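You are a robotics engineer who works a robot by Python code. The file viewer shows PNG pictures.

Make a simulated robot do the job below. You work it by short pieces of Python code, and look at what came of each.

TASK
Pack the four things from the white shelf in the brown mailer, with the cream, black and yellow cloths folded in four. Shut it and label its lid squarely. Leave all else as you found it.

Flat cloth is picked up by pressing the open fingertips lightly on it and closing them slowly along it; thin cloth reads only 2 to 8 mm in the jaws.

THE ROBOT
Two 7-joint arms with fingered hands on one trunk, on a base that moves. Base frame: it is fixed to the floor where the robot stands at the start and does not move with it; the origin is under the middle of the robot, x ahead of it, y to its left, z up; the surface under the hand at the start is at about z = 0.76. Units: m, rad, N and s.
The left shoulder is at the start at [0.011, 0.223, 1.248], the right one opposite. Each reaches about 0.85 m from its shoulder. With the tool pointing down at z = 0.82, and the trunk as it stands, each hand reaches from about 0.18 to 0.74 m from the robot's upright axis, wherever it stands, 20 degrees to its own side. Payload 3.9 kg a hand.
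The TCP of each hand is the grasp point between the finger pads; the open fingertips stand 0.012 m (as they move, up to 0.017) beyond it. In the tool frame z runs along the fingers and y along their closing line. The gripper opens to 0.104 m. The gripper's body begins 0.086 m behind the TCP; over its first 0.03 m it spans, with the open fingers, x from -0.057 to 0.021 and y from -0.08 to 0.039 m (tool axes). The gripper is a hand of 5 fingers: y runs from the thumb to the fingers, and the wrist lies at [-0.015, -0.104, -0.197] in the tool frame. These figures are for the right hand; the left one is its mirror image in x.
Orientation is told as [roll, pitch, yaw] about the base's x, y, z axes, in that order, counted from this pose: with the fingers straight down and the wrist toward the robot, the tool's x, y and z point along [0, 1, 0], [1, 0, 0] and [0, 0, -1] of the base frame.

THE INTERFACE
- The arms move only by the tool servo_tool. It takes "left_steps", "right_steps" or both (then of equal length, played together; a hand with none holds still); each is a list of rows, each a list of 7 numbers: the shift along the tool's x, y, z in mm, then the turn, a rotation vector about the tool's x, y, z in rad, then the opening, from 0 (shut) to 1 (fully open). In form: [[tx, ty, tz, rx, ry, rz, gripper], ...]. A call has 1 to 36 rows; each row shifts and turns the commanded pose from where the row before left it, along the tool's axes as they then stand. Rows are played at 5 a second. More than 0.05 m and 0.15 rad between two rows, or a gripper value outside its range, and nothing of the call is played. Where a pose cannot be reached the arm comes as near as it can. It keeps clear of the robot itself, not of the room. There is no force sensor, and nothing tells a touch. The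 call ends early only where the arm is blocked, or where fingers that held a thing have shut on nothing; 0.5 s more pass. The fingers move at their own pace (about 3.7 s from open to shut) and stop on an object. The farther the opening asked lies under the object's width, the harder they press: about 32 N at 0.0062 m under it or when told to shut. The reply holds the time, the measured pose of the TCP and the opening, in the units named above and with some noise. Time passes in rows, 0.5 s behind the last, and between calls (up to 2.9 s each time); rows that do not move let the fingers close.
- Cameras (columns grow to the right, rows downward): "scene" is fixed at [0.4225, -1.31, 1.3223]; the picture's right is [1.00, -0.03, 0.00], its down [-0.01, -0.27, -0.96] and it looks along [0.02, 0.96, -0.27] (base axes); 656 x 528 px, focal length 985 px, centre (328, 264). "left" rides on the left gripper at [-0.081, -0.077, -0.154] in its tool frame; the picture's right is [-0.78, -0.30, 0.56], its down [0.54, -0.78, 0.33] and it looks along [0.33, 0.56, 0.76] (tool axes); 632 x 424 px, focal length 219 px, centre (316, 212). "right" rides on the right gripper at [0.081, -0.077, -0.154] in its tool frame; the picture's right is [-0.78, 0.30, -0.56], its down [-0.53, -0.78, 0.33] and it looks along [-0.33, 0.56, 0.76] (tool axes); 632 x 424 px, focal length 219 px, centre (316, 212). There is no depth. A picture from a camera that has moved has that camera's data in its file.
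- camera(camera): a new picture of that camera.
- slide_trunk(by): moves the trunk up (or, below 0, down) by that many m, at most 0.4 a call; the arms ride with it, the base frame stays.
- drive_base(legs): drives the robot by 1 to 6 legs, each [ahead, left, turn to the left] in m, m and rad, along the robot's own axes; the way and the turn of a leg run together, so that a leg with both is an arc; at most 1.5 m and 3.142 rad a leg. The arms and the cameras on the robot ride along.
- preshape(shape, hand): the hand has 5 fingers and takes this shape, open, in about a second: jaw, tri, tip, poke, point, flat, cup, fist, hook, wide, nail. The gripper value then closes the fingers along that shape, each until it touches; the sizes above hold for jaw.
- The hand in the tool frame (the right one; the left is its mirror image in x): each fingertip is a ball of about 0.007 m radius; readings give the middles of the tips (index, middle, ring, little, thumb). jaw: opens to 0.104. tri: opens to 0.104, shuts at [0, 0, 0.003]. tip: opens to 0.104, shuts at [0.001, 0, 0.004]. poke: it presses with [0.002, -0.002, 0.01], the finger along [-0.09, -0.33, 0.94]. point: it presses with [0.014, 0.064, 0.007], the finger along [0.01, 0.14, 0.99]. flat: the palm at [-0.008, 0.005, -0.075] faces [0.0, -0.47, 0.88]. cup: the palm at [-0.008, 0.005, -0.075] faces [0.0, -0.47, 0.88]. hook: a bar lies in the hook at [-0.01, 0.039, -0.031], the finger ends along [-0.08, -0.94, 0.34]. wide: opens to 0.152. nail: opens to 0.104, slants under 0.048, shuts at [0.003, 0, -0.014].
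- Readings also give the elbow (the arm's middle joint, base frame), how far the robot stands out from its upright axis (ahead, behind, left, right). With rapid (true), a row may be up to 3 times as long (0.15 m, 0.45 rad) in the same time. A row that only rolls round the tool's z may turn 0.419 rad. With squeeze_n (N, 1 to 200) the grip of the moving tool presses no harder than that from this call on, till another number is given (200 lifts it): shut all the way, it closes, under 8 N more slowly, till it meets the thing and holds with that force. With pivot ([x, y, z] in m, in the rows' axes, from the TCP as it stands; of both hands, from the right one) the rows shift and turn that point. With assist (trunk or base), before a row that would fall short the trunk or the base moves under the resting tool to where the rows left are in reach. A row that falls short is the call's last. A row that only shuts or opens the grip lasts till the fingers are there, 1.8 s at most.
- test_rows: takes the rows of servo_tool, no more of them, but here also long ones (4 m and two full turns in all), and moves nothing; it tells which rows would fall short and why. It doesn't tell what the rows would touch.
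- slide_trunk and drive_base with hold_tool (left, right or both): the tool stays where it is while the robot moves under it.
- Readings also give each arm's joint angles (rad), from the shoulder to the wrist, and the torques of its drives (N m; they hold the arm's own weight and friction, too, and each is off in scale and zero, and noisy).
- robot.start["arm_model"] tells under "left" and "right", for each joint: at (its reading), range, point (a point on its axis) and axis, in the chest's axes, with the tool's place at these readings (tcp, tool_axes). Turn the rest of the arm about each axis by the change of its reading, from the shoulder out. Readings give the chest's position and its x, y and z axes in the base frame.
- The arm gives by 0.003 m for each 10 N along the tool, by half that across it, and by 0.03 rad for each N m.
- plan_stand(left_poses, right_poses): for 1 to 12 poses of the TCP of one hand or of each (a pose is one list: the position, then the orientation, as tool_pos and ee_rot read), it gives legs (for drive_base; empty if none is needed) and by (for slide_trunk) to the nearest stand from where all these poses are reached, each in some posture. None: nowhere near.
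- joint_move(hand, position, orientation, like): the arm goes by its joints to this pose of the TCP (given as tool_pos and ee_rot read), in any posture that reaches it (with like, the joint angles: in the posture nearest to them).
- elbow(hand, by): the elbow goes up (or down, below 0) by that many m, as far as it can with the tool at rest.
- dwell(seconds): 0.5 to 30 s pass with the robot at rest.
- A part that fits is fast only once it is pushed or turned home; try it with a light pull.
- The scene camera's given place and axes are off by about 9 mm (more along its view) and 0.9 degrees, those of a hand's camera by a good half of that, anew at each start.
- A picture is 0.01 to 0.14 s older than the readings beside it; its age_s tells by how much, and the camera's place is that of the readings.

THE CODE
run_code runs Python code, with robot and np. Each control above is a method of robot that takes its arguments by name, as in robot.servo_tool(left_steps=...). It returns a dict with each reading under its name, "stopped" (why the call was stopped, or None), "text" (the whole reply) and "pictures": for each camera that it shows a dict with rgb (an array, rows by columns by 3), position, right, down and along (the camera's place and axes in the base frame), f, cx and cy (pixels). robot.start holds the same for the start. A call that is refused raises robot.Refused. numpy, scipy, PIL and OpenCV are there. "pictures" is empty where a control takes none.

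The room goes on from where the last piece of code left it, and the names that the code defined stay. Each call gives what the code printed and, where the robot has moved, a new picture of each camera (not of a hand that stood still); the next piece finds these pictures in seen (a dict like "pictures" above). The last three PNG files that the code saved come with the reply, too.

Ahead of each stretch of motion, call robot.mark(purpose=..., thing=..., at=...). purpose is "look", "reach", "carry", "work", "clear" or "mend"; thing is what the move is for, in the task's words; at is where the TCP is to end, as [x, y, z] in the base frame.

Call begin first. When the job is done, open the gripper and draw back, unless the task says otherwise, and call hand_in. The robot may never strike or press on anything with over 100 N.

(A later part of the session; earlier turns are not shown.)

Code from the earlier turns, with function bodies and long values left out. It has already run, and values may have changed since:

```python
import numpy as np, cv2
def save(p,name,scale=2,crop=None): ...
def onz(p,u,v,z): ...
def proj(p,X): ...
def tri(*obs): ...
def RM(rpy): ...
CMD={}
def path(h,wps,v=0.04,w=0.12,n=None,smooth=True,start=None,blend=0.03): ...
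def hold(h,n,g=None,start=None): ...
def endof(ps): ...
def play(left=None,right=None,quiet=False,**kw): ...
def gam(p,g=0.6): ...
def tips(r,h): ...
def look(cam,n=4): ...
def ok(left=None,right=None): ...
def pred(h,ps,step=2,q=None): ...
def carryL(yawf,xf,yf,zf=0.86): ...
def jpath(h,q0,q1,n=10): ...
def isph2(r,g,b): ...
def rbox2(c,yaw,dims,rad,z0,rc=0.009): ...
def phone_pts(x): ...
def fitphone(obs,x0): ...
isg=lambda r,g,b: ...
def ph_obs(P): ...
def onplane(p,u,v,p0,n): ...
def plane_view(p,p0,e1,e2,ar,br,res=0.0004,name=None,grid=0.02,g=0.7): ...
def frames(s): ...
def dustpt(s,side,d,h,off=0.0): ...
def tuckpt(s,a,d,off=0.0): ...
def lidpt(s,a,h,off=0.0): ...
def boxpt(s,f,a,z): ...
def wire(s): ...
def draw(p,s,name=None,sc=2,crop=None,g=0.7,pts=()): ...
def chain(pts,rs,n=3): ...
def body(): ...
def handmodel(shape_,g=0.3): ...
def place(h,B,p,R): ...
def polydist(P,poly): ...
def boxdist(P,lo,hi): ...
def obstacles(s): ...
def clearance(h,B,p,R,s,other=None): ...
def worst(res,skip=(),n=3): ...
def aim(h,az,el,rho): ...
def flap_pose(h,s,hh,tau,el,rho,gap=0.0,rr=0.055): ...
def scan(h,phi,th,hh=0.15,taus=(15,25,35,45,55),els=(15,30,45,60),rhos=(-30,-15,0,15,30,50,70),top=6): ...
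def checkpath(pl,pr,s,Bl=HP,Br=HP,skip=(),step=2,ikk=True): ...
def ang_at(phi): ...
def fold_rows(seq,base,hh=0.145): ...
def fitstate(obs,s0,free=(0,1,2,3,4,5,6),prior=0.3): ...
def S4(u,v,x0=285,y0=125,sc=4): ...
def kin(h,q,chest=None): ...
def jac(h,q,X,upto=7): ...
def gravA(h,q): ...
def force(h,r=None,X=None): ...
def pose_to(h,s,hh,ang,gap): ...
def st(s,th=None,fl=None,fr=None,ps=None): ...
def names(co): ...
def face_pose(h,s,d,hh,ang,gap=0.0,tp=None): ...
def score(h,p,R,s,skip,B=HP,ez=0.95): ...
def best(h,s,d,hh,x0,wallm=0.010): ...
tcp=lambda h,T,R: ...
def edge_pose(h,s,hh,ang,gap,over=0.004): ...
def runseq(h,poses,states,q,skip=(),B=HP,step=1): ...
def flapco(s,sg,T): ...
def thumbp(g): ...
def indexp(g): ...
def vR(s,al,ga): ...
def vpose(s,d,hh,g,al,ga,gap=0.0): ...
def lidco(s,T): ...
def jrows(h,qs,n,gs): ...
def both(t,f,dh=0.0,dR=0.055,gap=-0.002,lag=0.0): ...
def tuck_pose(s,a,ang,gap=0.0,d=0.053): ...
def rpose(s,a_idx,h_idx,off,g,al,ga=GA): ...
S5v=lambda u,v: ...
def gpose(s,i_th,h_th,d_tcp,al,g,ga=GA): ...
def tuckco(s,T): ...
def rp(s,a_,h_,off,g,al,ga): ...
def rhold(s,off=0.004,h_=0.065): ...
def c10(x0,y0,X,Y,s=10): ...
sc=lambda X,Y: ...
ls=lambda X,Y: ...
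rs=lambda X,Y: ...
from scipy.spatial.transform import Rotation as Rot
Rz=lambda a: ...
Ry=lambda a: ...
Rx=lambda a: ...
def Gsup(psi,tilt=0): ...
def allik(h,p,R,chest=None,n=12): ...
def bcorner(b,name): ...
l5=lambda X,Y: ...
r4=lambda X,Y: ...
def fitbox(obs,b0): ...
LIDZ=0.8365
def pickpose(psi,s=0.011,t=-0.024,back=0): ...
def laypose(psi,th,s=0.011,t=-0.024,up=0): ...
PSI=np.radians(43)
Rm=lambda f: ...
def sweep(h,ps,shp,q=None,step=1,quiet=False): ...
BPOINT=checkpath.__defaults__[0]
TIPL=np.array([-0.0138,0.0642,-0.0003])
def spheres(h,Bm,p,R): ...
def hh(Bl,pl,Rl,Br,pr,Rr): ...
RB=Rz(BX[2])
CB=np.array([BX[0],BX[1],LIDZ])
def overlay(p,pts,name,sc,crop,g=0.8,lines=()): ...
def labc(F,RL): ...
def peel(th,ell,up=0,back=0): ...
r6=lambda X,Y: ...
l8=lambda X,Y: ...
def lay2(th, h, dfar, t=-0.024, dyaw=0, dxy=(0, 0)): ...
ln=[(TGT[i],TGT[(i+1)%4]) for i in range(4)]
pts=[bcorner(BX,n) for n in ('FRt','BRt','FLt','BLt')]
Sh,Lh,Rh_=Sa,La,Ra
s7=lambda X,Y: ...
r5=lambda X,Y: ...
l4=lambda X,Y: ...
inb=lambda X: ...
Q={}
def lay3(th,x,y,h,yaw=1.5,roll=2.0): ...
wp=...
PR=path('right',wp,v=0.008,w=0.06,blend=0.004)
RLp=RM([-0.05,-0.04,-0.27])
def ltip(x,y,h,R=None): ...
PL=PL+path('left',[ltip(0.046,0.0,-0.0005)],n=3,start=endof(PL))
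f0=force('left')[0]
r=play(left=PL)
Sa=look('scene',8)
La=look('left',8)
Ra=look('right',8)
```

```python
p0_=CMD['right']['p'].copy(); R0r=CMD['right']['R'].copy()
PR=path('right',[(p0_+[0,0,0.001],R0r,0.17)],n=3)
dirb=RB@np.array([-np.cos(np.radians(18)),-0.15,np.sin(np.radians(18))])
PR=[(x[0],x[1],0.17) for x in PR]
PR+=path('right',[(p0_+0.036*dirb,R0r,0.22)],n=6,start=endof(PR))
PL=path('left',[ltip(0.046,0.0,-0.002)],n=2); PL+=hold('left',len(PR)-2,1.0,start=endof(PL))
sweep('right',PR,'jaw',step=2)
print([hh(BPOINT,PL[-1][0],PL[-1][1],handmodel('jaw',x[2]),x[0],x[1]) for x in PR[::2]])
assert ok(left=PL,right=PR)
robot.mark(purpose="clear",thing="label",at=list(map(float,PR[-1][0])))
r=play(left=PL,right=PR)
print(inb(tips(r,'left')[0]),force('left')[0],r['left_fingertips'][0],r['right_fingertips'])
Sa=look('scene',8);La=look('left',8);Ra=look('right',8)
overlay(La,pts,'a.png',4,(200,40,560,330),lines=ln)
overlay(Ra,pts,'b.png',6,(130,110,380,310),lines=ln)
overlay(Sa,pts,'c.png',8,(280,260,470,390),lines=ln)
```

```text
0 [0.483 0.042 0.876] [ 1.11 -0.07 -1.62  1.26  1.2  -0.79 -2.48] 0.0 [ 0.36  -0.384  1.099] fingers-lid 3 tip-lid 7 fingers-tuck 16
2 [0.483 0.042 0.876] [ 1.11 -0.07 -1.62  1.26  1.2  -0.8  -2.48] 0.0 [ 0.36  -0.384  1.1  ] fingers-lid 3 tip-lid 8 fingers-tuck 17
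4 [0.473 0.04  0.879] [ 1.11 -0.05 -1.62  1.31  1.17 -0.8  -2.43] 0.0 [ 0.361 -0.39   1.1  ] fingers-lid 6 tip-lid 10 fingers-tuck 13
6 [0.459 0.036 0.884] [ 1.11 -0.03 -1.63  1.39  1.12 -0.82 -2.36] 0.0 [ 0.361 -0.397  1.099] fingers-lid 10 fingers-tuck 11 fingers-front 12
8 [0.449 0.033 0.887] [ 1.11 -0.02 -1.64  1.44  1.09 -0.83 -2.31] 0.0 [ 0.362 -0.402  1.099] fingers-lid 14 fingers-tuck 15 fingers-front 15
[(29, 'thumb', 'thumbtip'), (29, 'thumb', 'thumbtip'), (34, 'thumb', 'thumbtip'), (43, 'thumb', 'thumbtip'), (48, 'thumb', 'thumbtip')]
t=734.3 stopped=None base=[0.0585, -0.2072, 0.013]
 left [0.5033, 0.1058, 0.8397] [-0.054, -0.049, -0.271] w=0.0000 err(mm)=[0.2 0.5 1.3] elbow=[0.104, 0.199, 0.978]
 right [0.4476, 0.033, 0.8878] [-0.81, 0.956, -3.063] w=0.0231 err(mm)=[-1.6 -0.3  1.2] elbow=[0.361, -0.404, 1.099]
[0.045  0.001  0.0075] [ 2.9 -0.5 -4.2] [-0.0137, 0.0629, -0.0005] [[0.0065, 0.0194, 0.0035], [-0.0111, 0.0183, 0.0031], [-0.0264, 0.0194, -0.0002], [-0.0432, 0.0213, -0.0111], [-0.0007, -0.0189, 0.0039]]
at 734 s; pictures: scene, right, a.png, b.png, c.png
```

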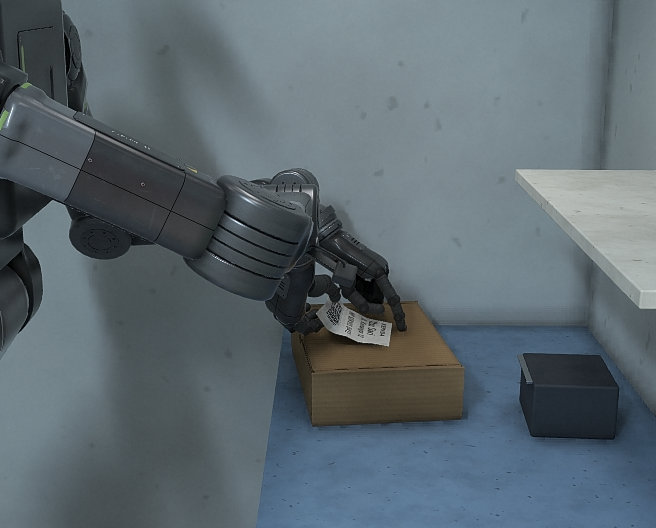

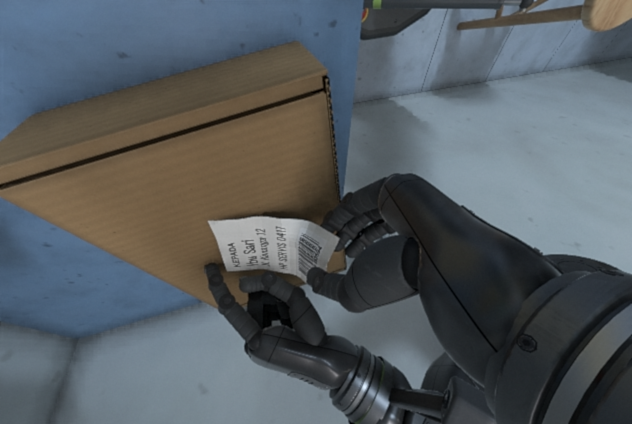

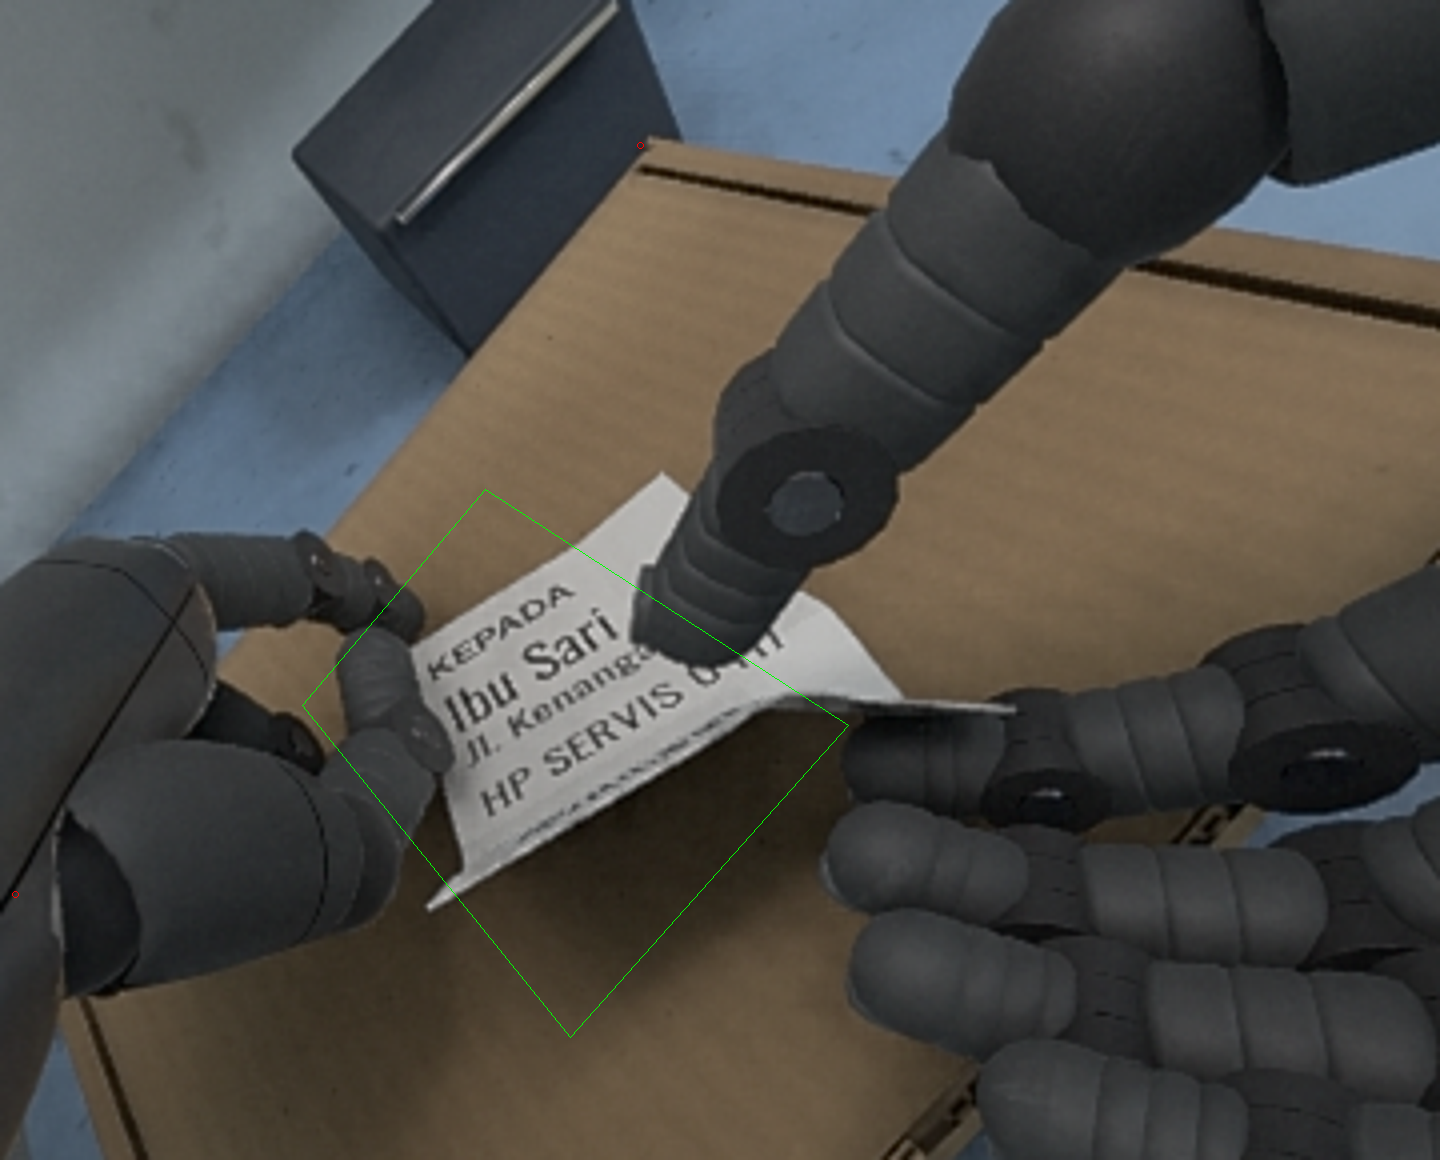

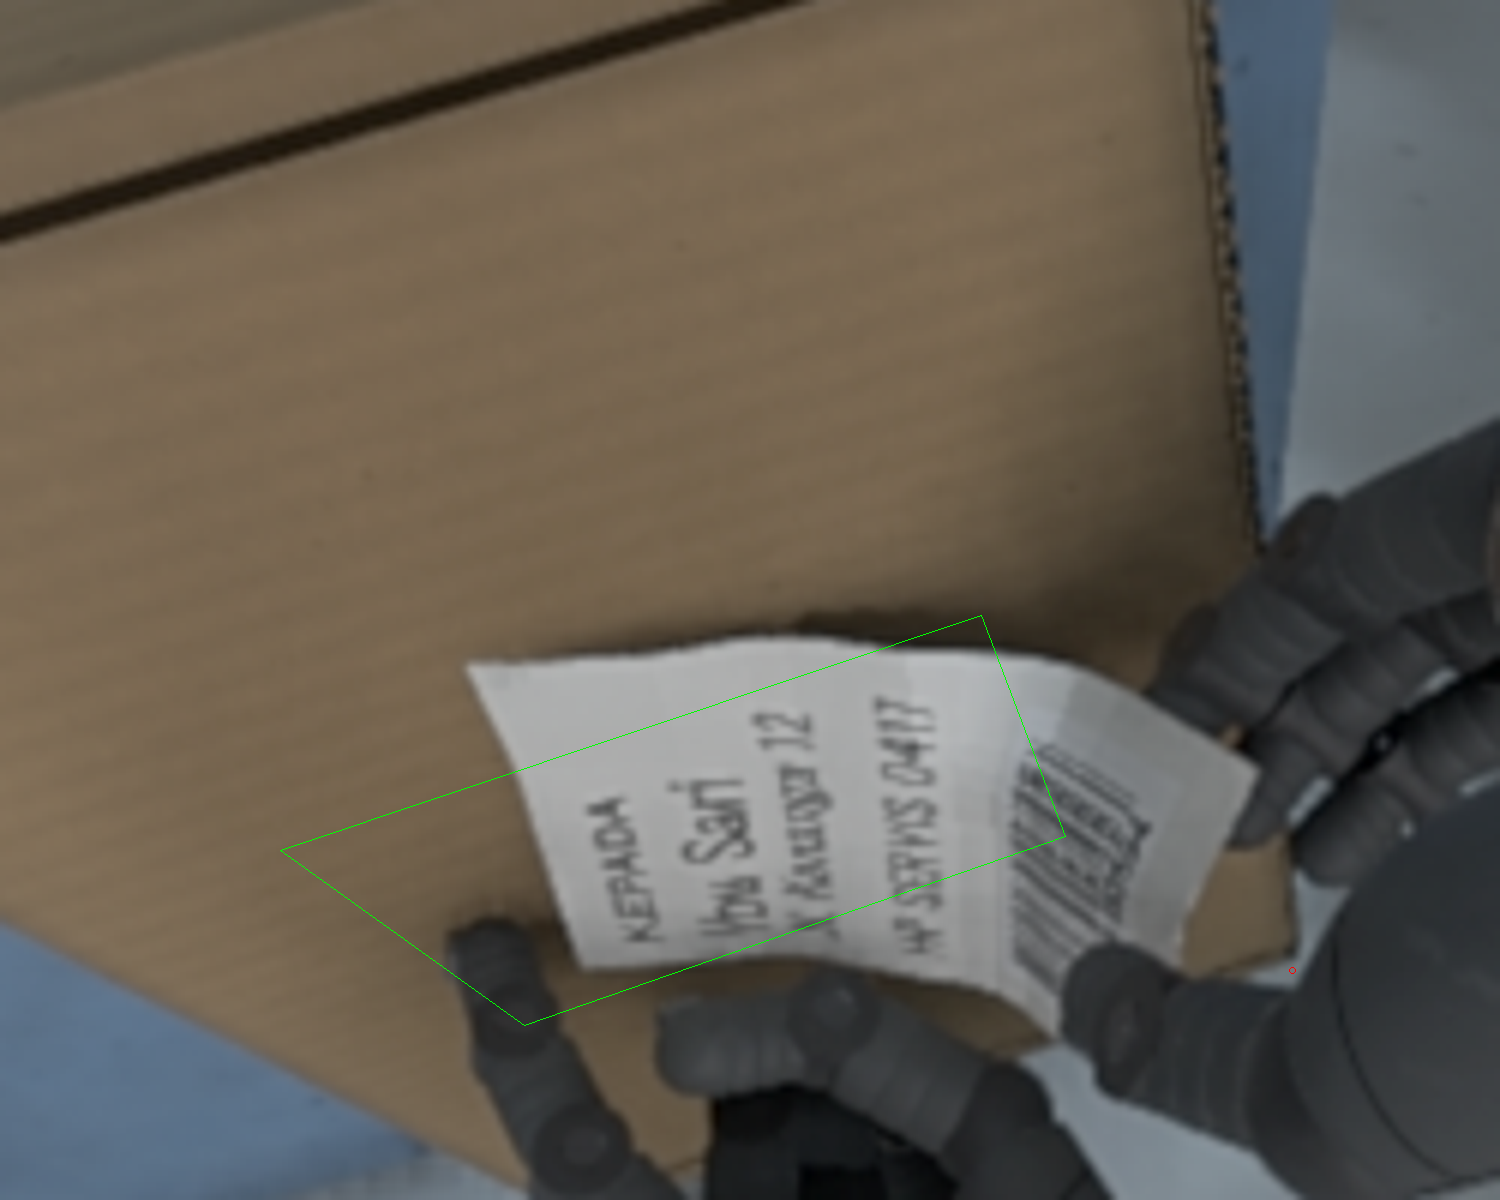

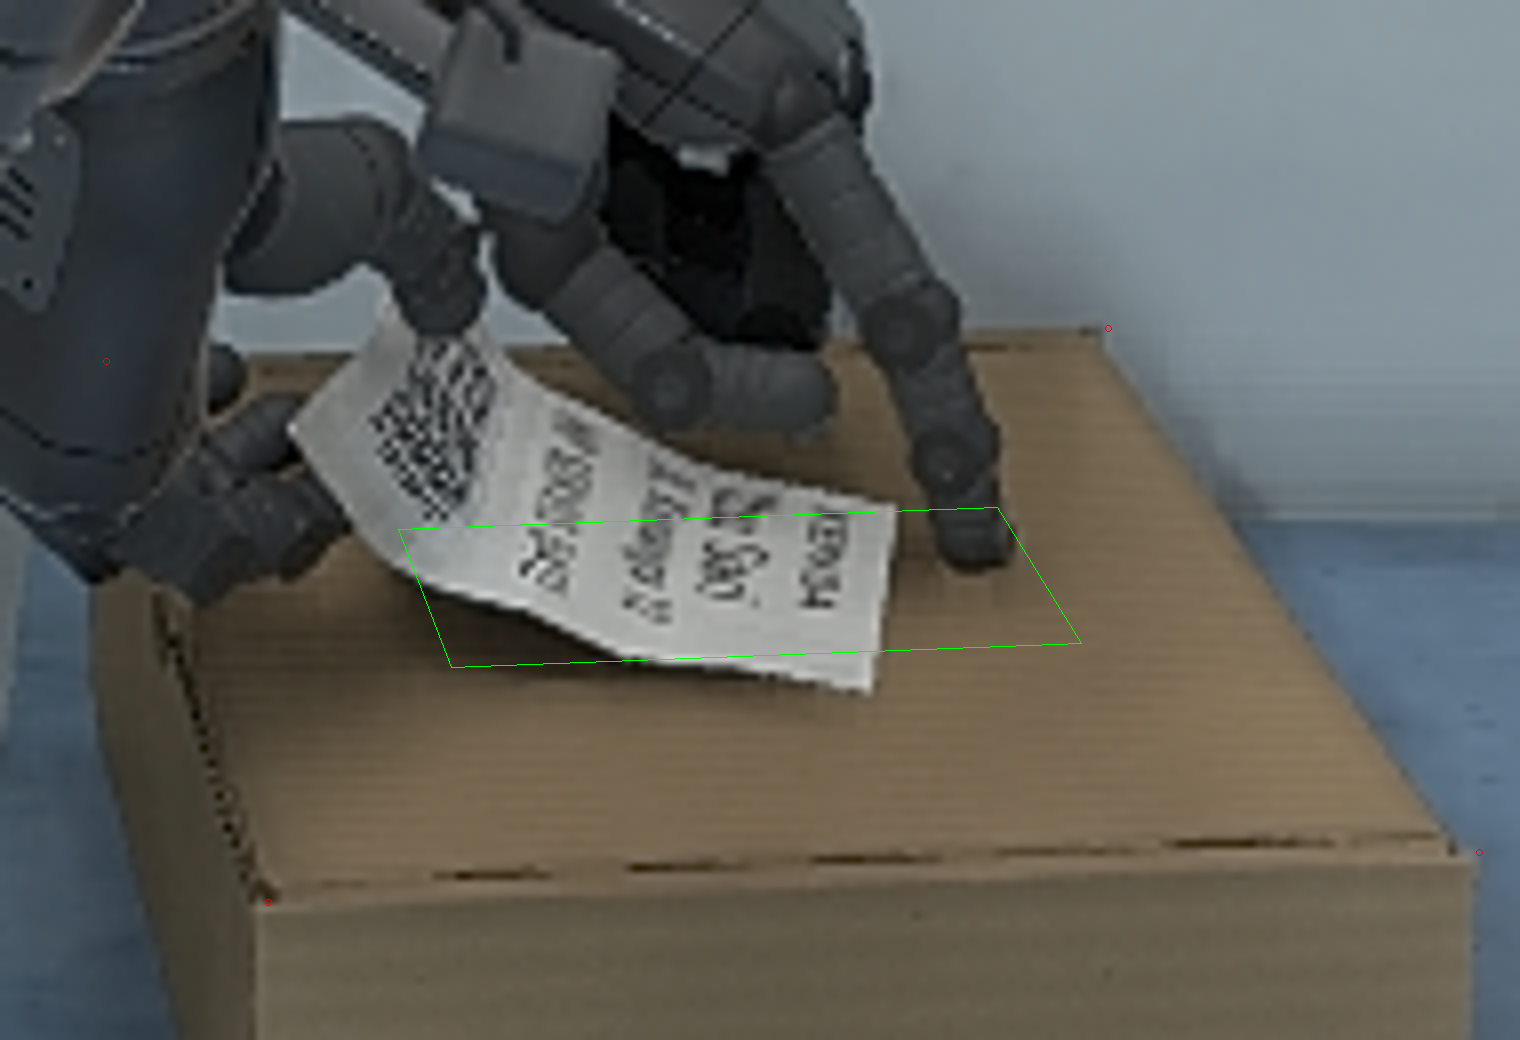

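```python
Sd,Ld,Rd=Sa,La,Ra
s8=lambda X,Y:(Sd,280+X/8,260+Y/8); r6=lambda X,Y:(Rd,130+X/6,110+Y/6); l4=lambda X,Y:(Ld,200+X/4,40+Y/4)
Q={}
Q['farR']=tri(s8(875,693),r6(467,663),l4(662,472))
Q['farL']=tri(s8(896,505),r6(585,968))
Q['frR']=tri(s8(288,428),r6(1260,770),l4(1016,710))
Q['frL']=tri(s8(392,285),l4(428,910))
Q['kR1']=tri(s8(395,570),r6(1075,668),l4(905,698))
Q['kR3']=tri(s8(630,660),r6(775,635))
for k,v in Q.items(): print(k,inb(v[0]),np.round(v[1],1).tolist())
print('tips',[inb(t) for t in tips(r,'right')]); print('TCP',inb(r['right_tool_pos']))
print(r['text'])
save(gam(Ld,0.6),'a.png',9,crop=(340,170,500,290))
save(gam(Rd,0.6),'b.png',12,crop=(280,190,390,290))
save(gam(Sd,0.6),'c.png',14,crop=(290,280,400,355))
```

```text
farR [ 0.0142 -0.0636  0.0006] [[-0.4, 0.6], [-0.5, 1.2], [0.2, -0.2]]
farL [0.0311 0.0069 0.0115] [[-0.4, 0.4], [-0.5, 0.7]]
frR [-0.0883 -0.041   0.0464] [[-0.6, 0.5], [0.1, 0.6], [-1.2, -1.2]]
frL [-0.0569  0.0259  0.0547] [[2.4, -1.8], [6.4, 5.1]]
kR1 [-0.0687 -0.0424  0.0199] [[-0.2, 0.3], [0.0, 0.4], [-0.2, -0.4]]
kR3 [-0.0284 -0.0568  0.0069] [[-0.2, 0.0], [-0.3, 0.1]]
tips [array([-0.0768, -0.0318,  0.0313]), array([-0.0865, -0.0197,  0.0398]), array([-0.0978, -0.0113,  0.0466]), array([-0.1149, -0.0072,  0.0564]), array([-0.0586, -0.027 ,  0.0655])]
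TCP [-0.0714 -0.03    0.0513]
time: 734.3
left_tool_pos: [0.5033, 0.1058, 0.8397]
left_ee_rot: [-0.054, -0.049, -0.271]
left_gripper_width: 0.0
left_shape: point
left_fingertips: [[-0.0137, 0.0629, -0.0005], [0.0088, -0.0078, -0.0569], [0.025, -0.0103, -0.0629], [0.037, -0.0107, -0.0667], [-0.0177, 0.0313, -0.027]]
left_joint angles: [0.077, 0.597, -0.054, 1.805, 0.733, -1.117, -0.096]
left_joint torques: [6.7, 7.24, 3.65, 3.91, 0.04, 0.59, 0.06]
left_elbow: [0.104, 0.199, 0.978]
right_tool_pos: [0.4476, 0.033, 0.8878]
right_ee_rot: [-0.81, 0.956, -3.063]
right_gripper_width: 0.0231
right_shape: jaw
right_fingertips: [[0.0065, 0.0194, 0.0035], [-0.0111, 0.0183, 0.0031], [-0.0264, 0.0194, -0.0002], [-0.0432, 0.0213, -0.0111], [-0.0007, -0.0189, 0.0039]]
right_joint angles: [1.11, -0.016, -1.634, 1.445, 1.087, -0.836, -2.306]
right_joint torques: [15.33, -2.64, 7.4, 3.34, -0.08, 0.5, -0.12]
right_elbow: [0.361, -0.404, 1.099]
left joints allow a turn about the tool's z of: [3.142, -1.571]
right joints allow a turn about the tool's z of: [2.443, -1.92]
trunk travel left (down, up): [-0.361, 0.031]
robot x, y, heading: [0.0585, -0.2072, 0.013]
stands out: [0.52, 0.33, 0.48, 0.28]
chest position: [0.0284, -0.206, 1.2468]
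chest axes: [[1.0, 0.0076, -0.0048], [-0.0076, 1.0, -0.0018], [0.0048, 0.0018, 1.0]]
at 734 s; pictures: a.png, b.png, c.png
```

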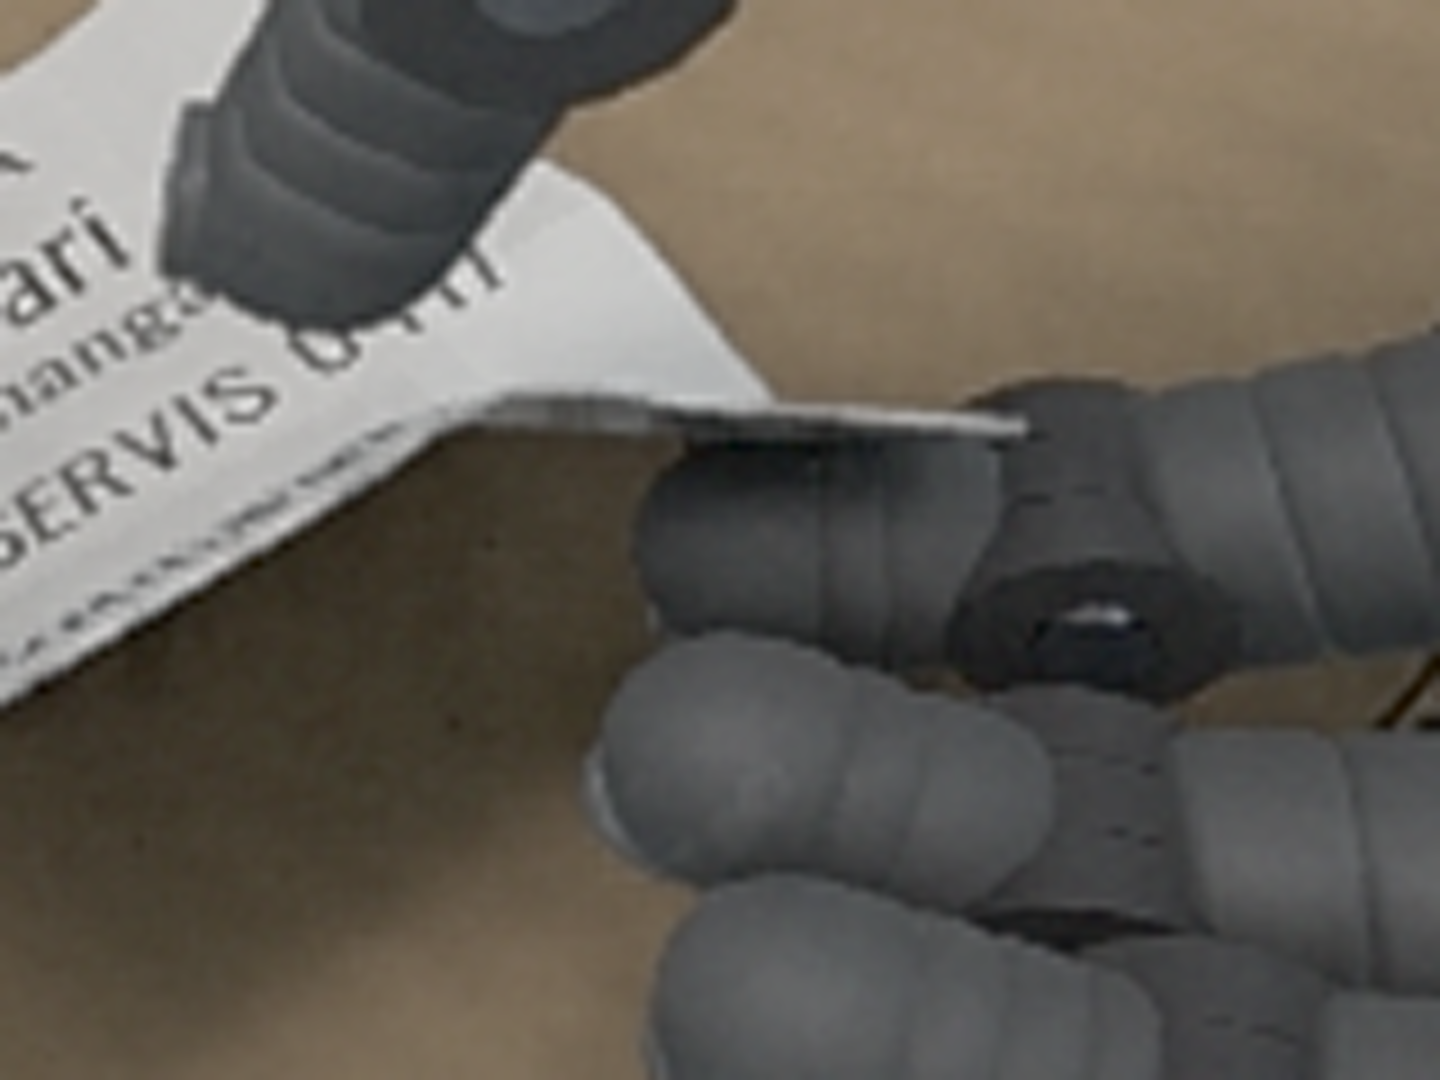

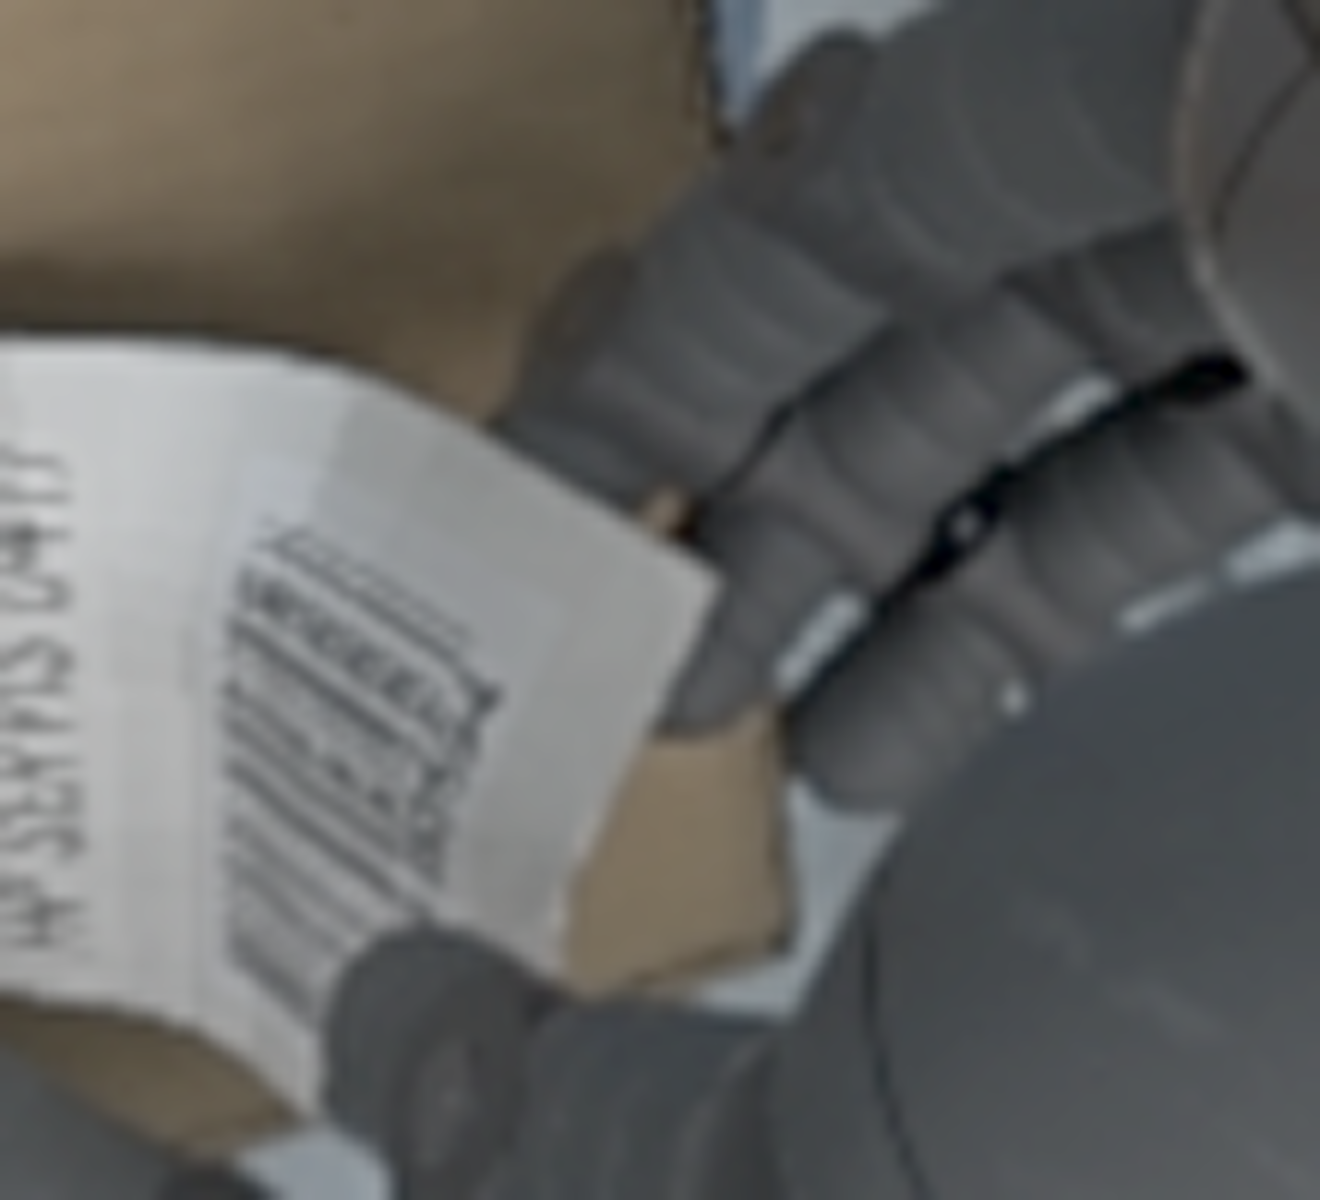

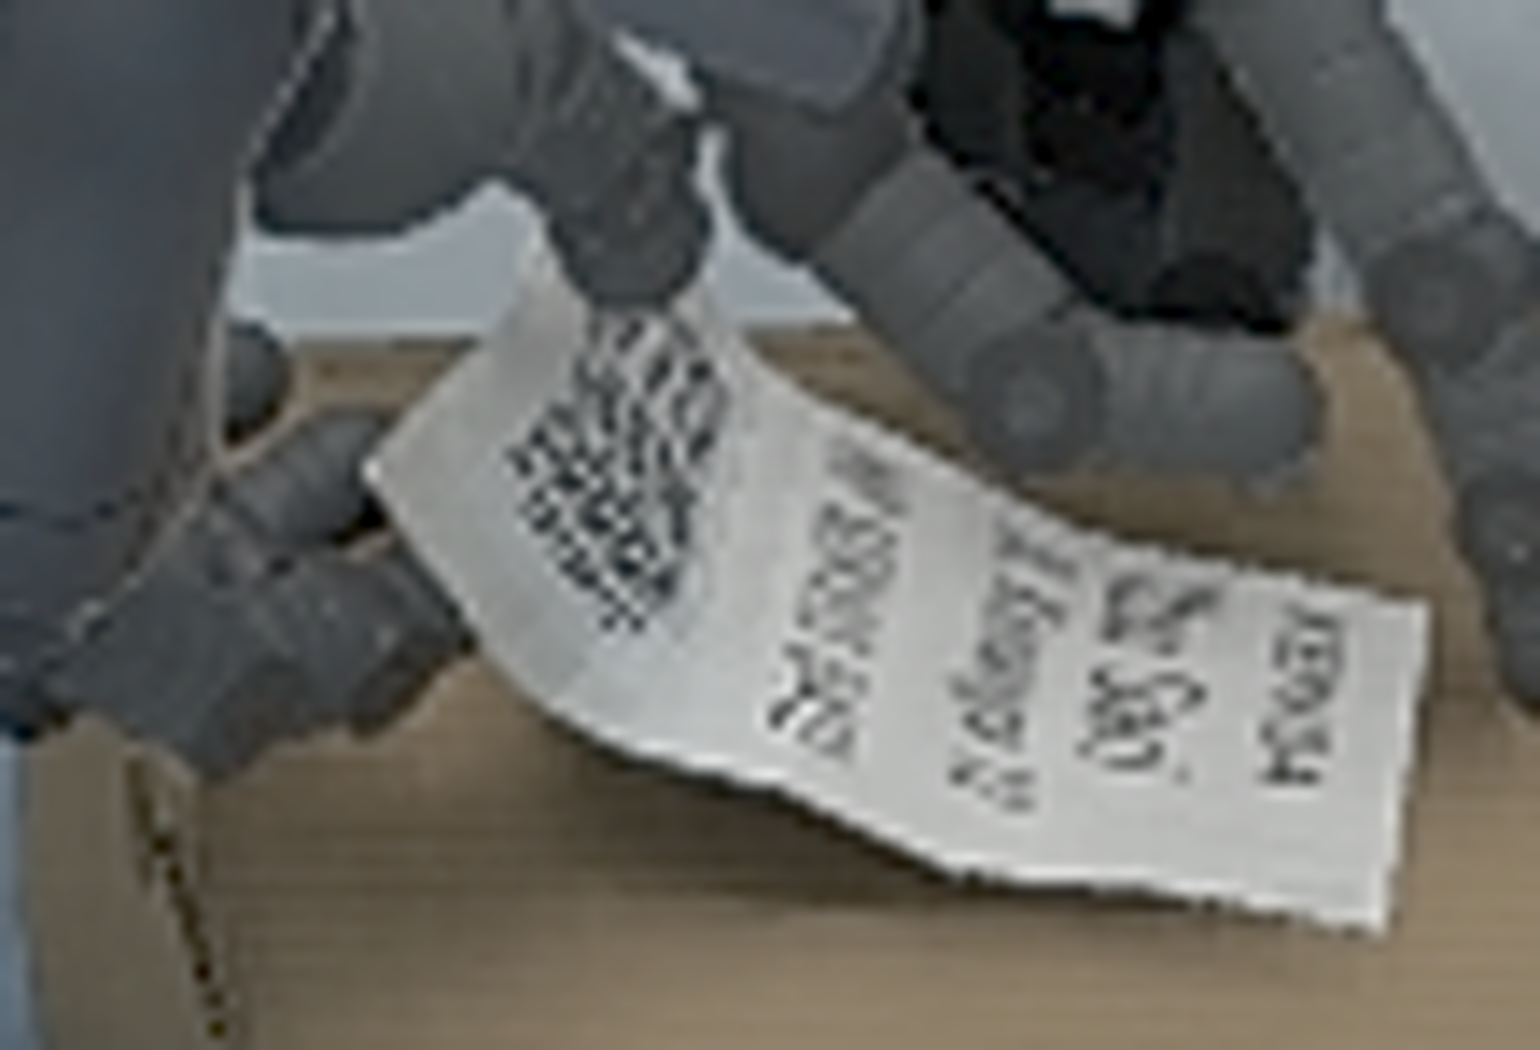

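```python
l9=lambda X,Y:(Ld,340+X/9,170+Y/9); r12=lambda X,Y:(Rd,280+X/12,190+Y/12); s14=lambda X,Y:(Sd,290+X/14,280+Y/14)
Q={}
Q['frR']=tri(l9(1030,428),r12(722,578),s14(362,468))
Q['frM']=tri(l9(480,420),r12(572,875),s14(478,345))
Q['kR1']=tri(r12(345,368),s14(530,695))
Q['bcR_lo']=tri(r12(275,520),s14(630,635))
Q['bcR_hi']=tri(r12(500,700),s14(505,462))
for k,v in Q.items(): print(k,inb(v[0]),np.round(v[1],1).tolist())
eL=Q['kR1'][0]-Q['frR'][0]; eS=Q['frM'][0]-Q['frR'][0]; print(np.linalg.norm(eL),np.linalg.norm(eS))
eL/=np.linalg.norm(eL); eS/=np.linalg.norm(eS); print('dot',eL@eS)
n=np.cross(eL,eS); n/=np.linalg.norm(n); bis=(eL+eS)/np.linalg.norm(eL+eS); oth=np.cross(n,bis)
TF=np.c_[(bis-oth)/2**.5,(bis+oth)/2**.5,n]
print(RB.T@TF, np.degrees(Rot.from_matrix(RB.T@TF).as_euler('ZYX')))
Rr=CMD['right']['R']
TFo=Rr@Gsup(PSI).T
print('original relation would give',np.degrees(Rot.from_matrix(RB.T@TFo).as_euler('ZYX')))
print('change in tool axes',np.degrees(Rr.T@Rot.from_matrix(TF@TFo.T).as_rotvec()))
it=tips(r,'right')[0]; print('index tip in tile frame',TF.T@(it-Q['frR'][0]))
print([np.round(TF.T@(t-Q['frR'][0]),4) for t in tips(r,'right')])
```

```text
frR [-0.0884 -0.041   0.0464] [[-1.2, -1.2], [0.1, 0.7], [-0.5, 0.6]]
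frM [-0.0723 -0.0238  0.055 ] [[3.0, 2.2], [0.0, 0.1], [1.1, -0.5]]
kR1 [-0.0699 -0.0489  0.0244] [[1.9, 0.2], [1.1, 0.4]]
bcR_lo [-0.0601 -0.0399  0.028 ] [[0.0, 0.0], [0.0, 0.0]]
bcR_hi [-0.0717 -0.0316  0.044 ] [[0.4, 0.1], [0.2, 0.1]]
0.02984652558946741 0.025164858596682164
dot -0.03310659313249722
[[ 0.6317  0.6534  0.4171]
 [-0.2528  0.6823 -0.686 ]
 [-0.7328  0.3279  0.5962]] [-21.8081  47.1251  28.8122]
original relation would give [ 2.8976 34.9233  2.4387]
change in tool axes [23.959  21.642  35.4711]
index tip in tile frame [ 0.0161  0.009  -0.0105]
[array([ 0.0161,  0.009 , -0.0105]), array([ 0.0007,  0.0136, -0.0178]), array([-0.0135,  0.0142, -0.0243]), array([-0.0326,  0.0091, -0.0284]), array([0.0013, 0.0353, 0.0142])]
at 734 s; pictures: none, as the robot has not moved
```

```python
Sa=look('scene',8);La=look('left',8);Ra=look('right',8)
for a,b in ((Sa,Sd),(La,Ld),(Ra,Rd)): print(np.abs(a['rgb'].astype(float)-b['rgb'].astype(float)).mean(), (np.abs(a['rgb'].astype(float)-b['rgb'].astype(float)).max(2)>40).sum())
save(gam(La,0.6),'a.png',6,crop=(260,130,500,310))
save(gam(Ra,0.6),'b.png',8,crop=(190,190,370,330))
save(gam(Sa,0.6),'c.png',12,crop=(290,270,420,360))
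```

```text
0.35595282089184527 0
2.6898087333811 0
0.8855970364620651 0
at 734 s; pictures: a.png, b.png, c.png
```

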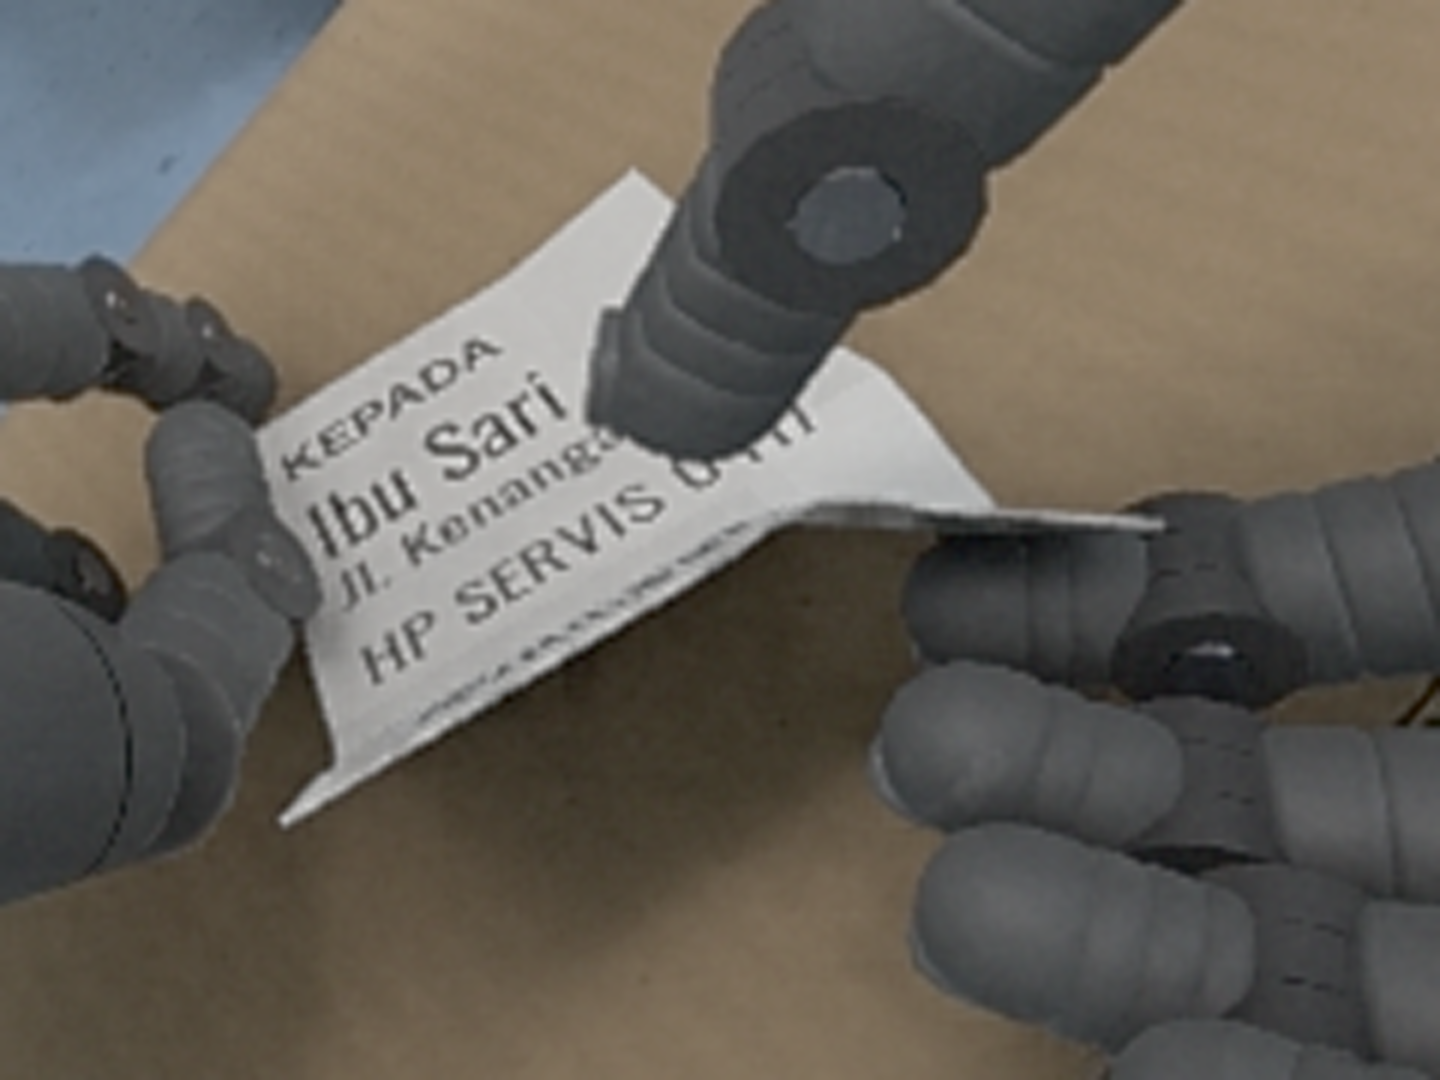

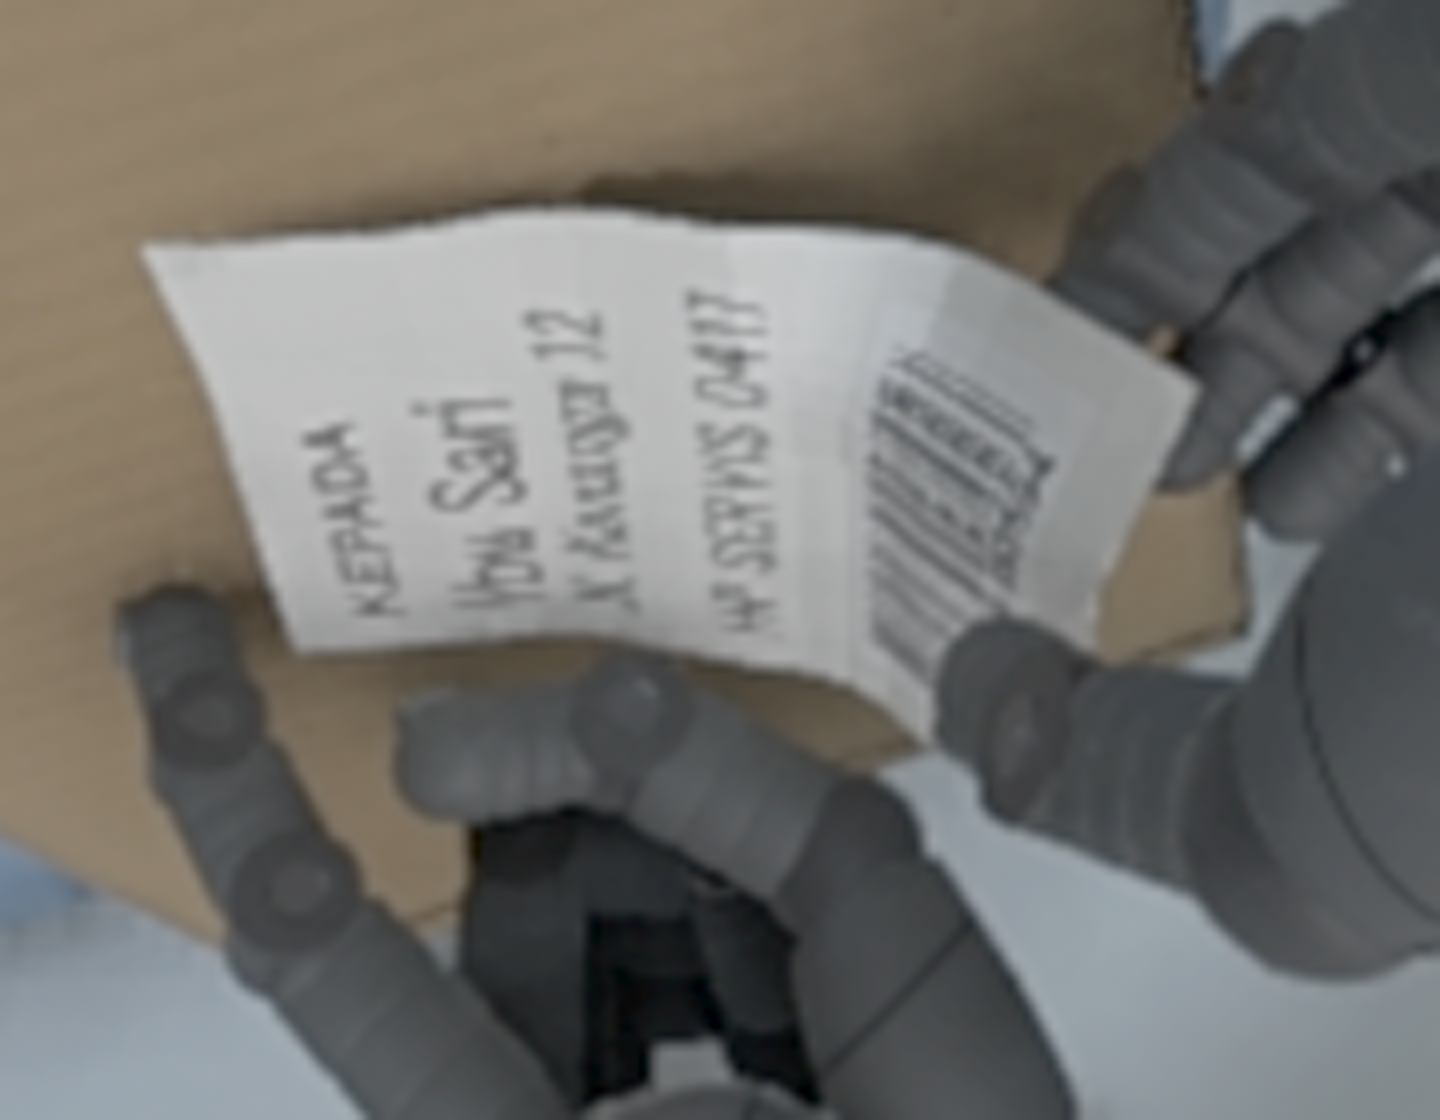

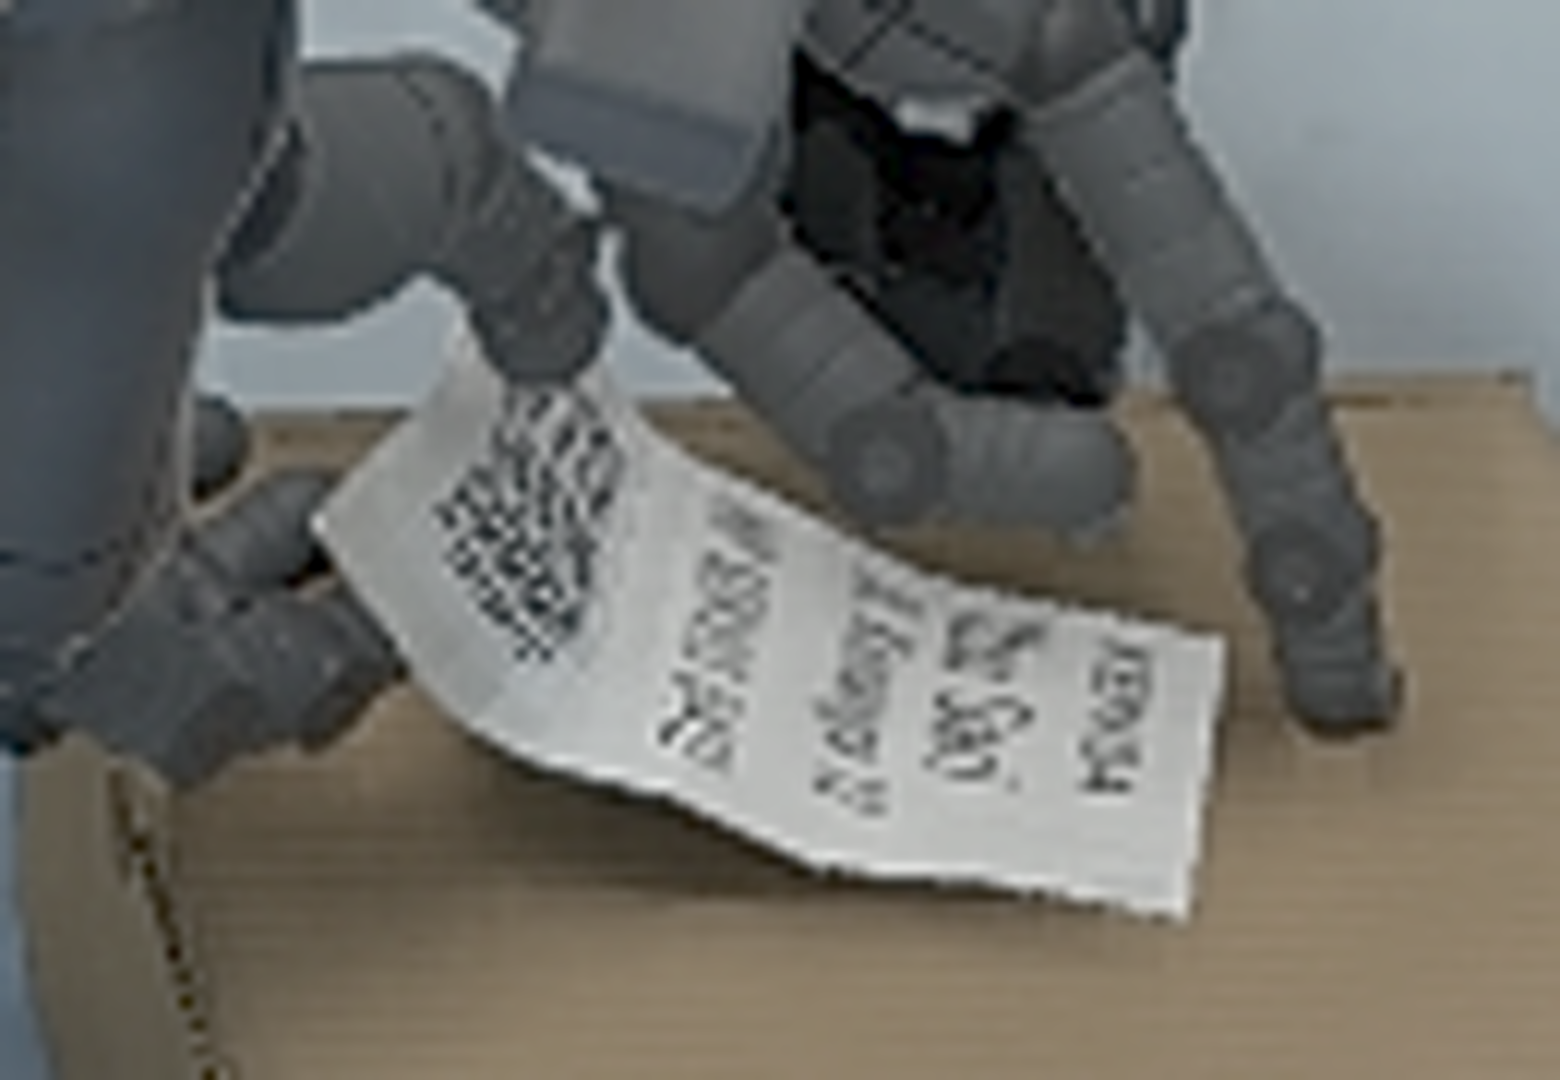

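```python
PL=path('left',[ltip(0.047,0.004,0.02),ltip(0.05,0.045,0.075)],n=7)
PR=hold('right',len(PL),0.0)
sweep('left',PL,'point',step=3)
robot.mark(purpose="mend",thing="label",at=list(map(float,CMD['right']['p'])))
r=play(left=PL,right=PR,squeeze_n=5)
print(r['right_gripper_width'],r['right_fingertips'])
Sa=look('scene',8);La=look('left',8);Ra=look('right',8)
overlay(La,pts,'a.png',5,(280,90,560,310),lines=ln,g=0.65)
overlay(Ra,pts,'b.png',7,(170,170,380,320),lines=ln,g=0.65)
overlay(Sa,pts,'c.png',9,(280,260,450,380),lines=ln,g=0.65)
```

```text
0 [0.503 0.107 0.846] [ 0.09  0.6  -0.05  1.81  0.73 -1.14 -0.09] 0.0 [0.107 0.202 0.979] tip-lid 2 index-lid 24 thumb-lid 27
3 [0.503 0.128 0.885] [ 0.11  0.67  0.    1.86  0.81 -1.22 -0.08] 0.0 [0.113 0.22  0.994] tip-lid 42 index-lid 64 thumb-lid 67
6 [0.502 0.15  0.915] [ 0.13  0.73  0.06  1.87  0.89 -1.28 -0.09] 0.0 [0.117 0.236 1.007] tip-lid 72 wrist-wall 82 tip-back 90
t=736.2 stopped=None base=[0.0585, -0.2072, 0.013]
 left [0.5017, 0.1508, 0.9165] [-0.054, -0.047, -0.271] w=0.0000 err(mm)=[-0.8  0.3  1.1] elbow=[0.114, 0.237, 1.01]
 right [0.4479, 0.0331, 0.8877] [-0.81, 0.956, -3.063] w=0.0029 err(mm)=[-1.3 -0.2  1.1] elbow=[0.361, -0.404, 1.099]
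0.0029 [[0.0066, 0.0166, 0.0042], [-0.0108, 0.0046, 0.0048], [-0.0268, 0.006, -0.0004], [-0.0432, 0.008, -0.0121], [-0.0002, -0.0045, 0.0021]]
at 736 s; pictures: scene, right, left, a.png, b.png, c.png
```

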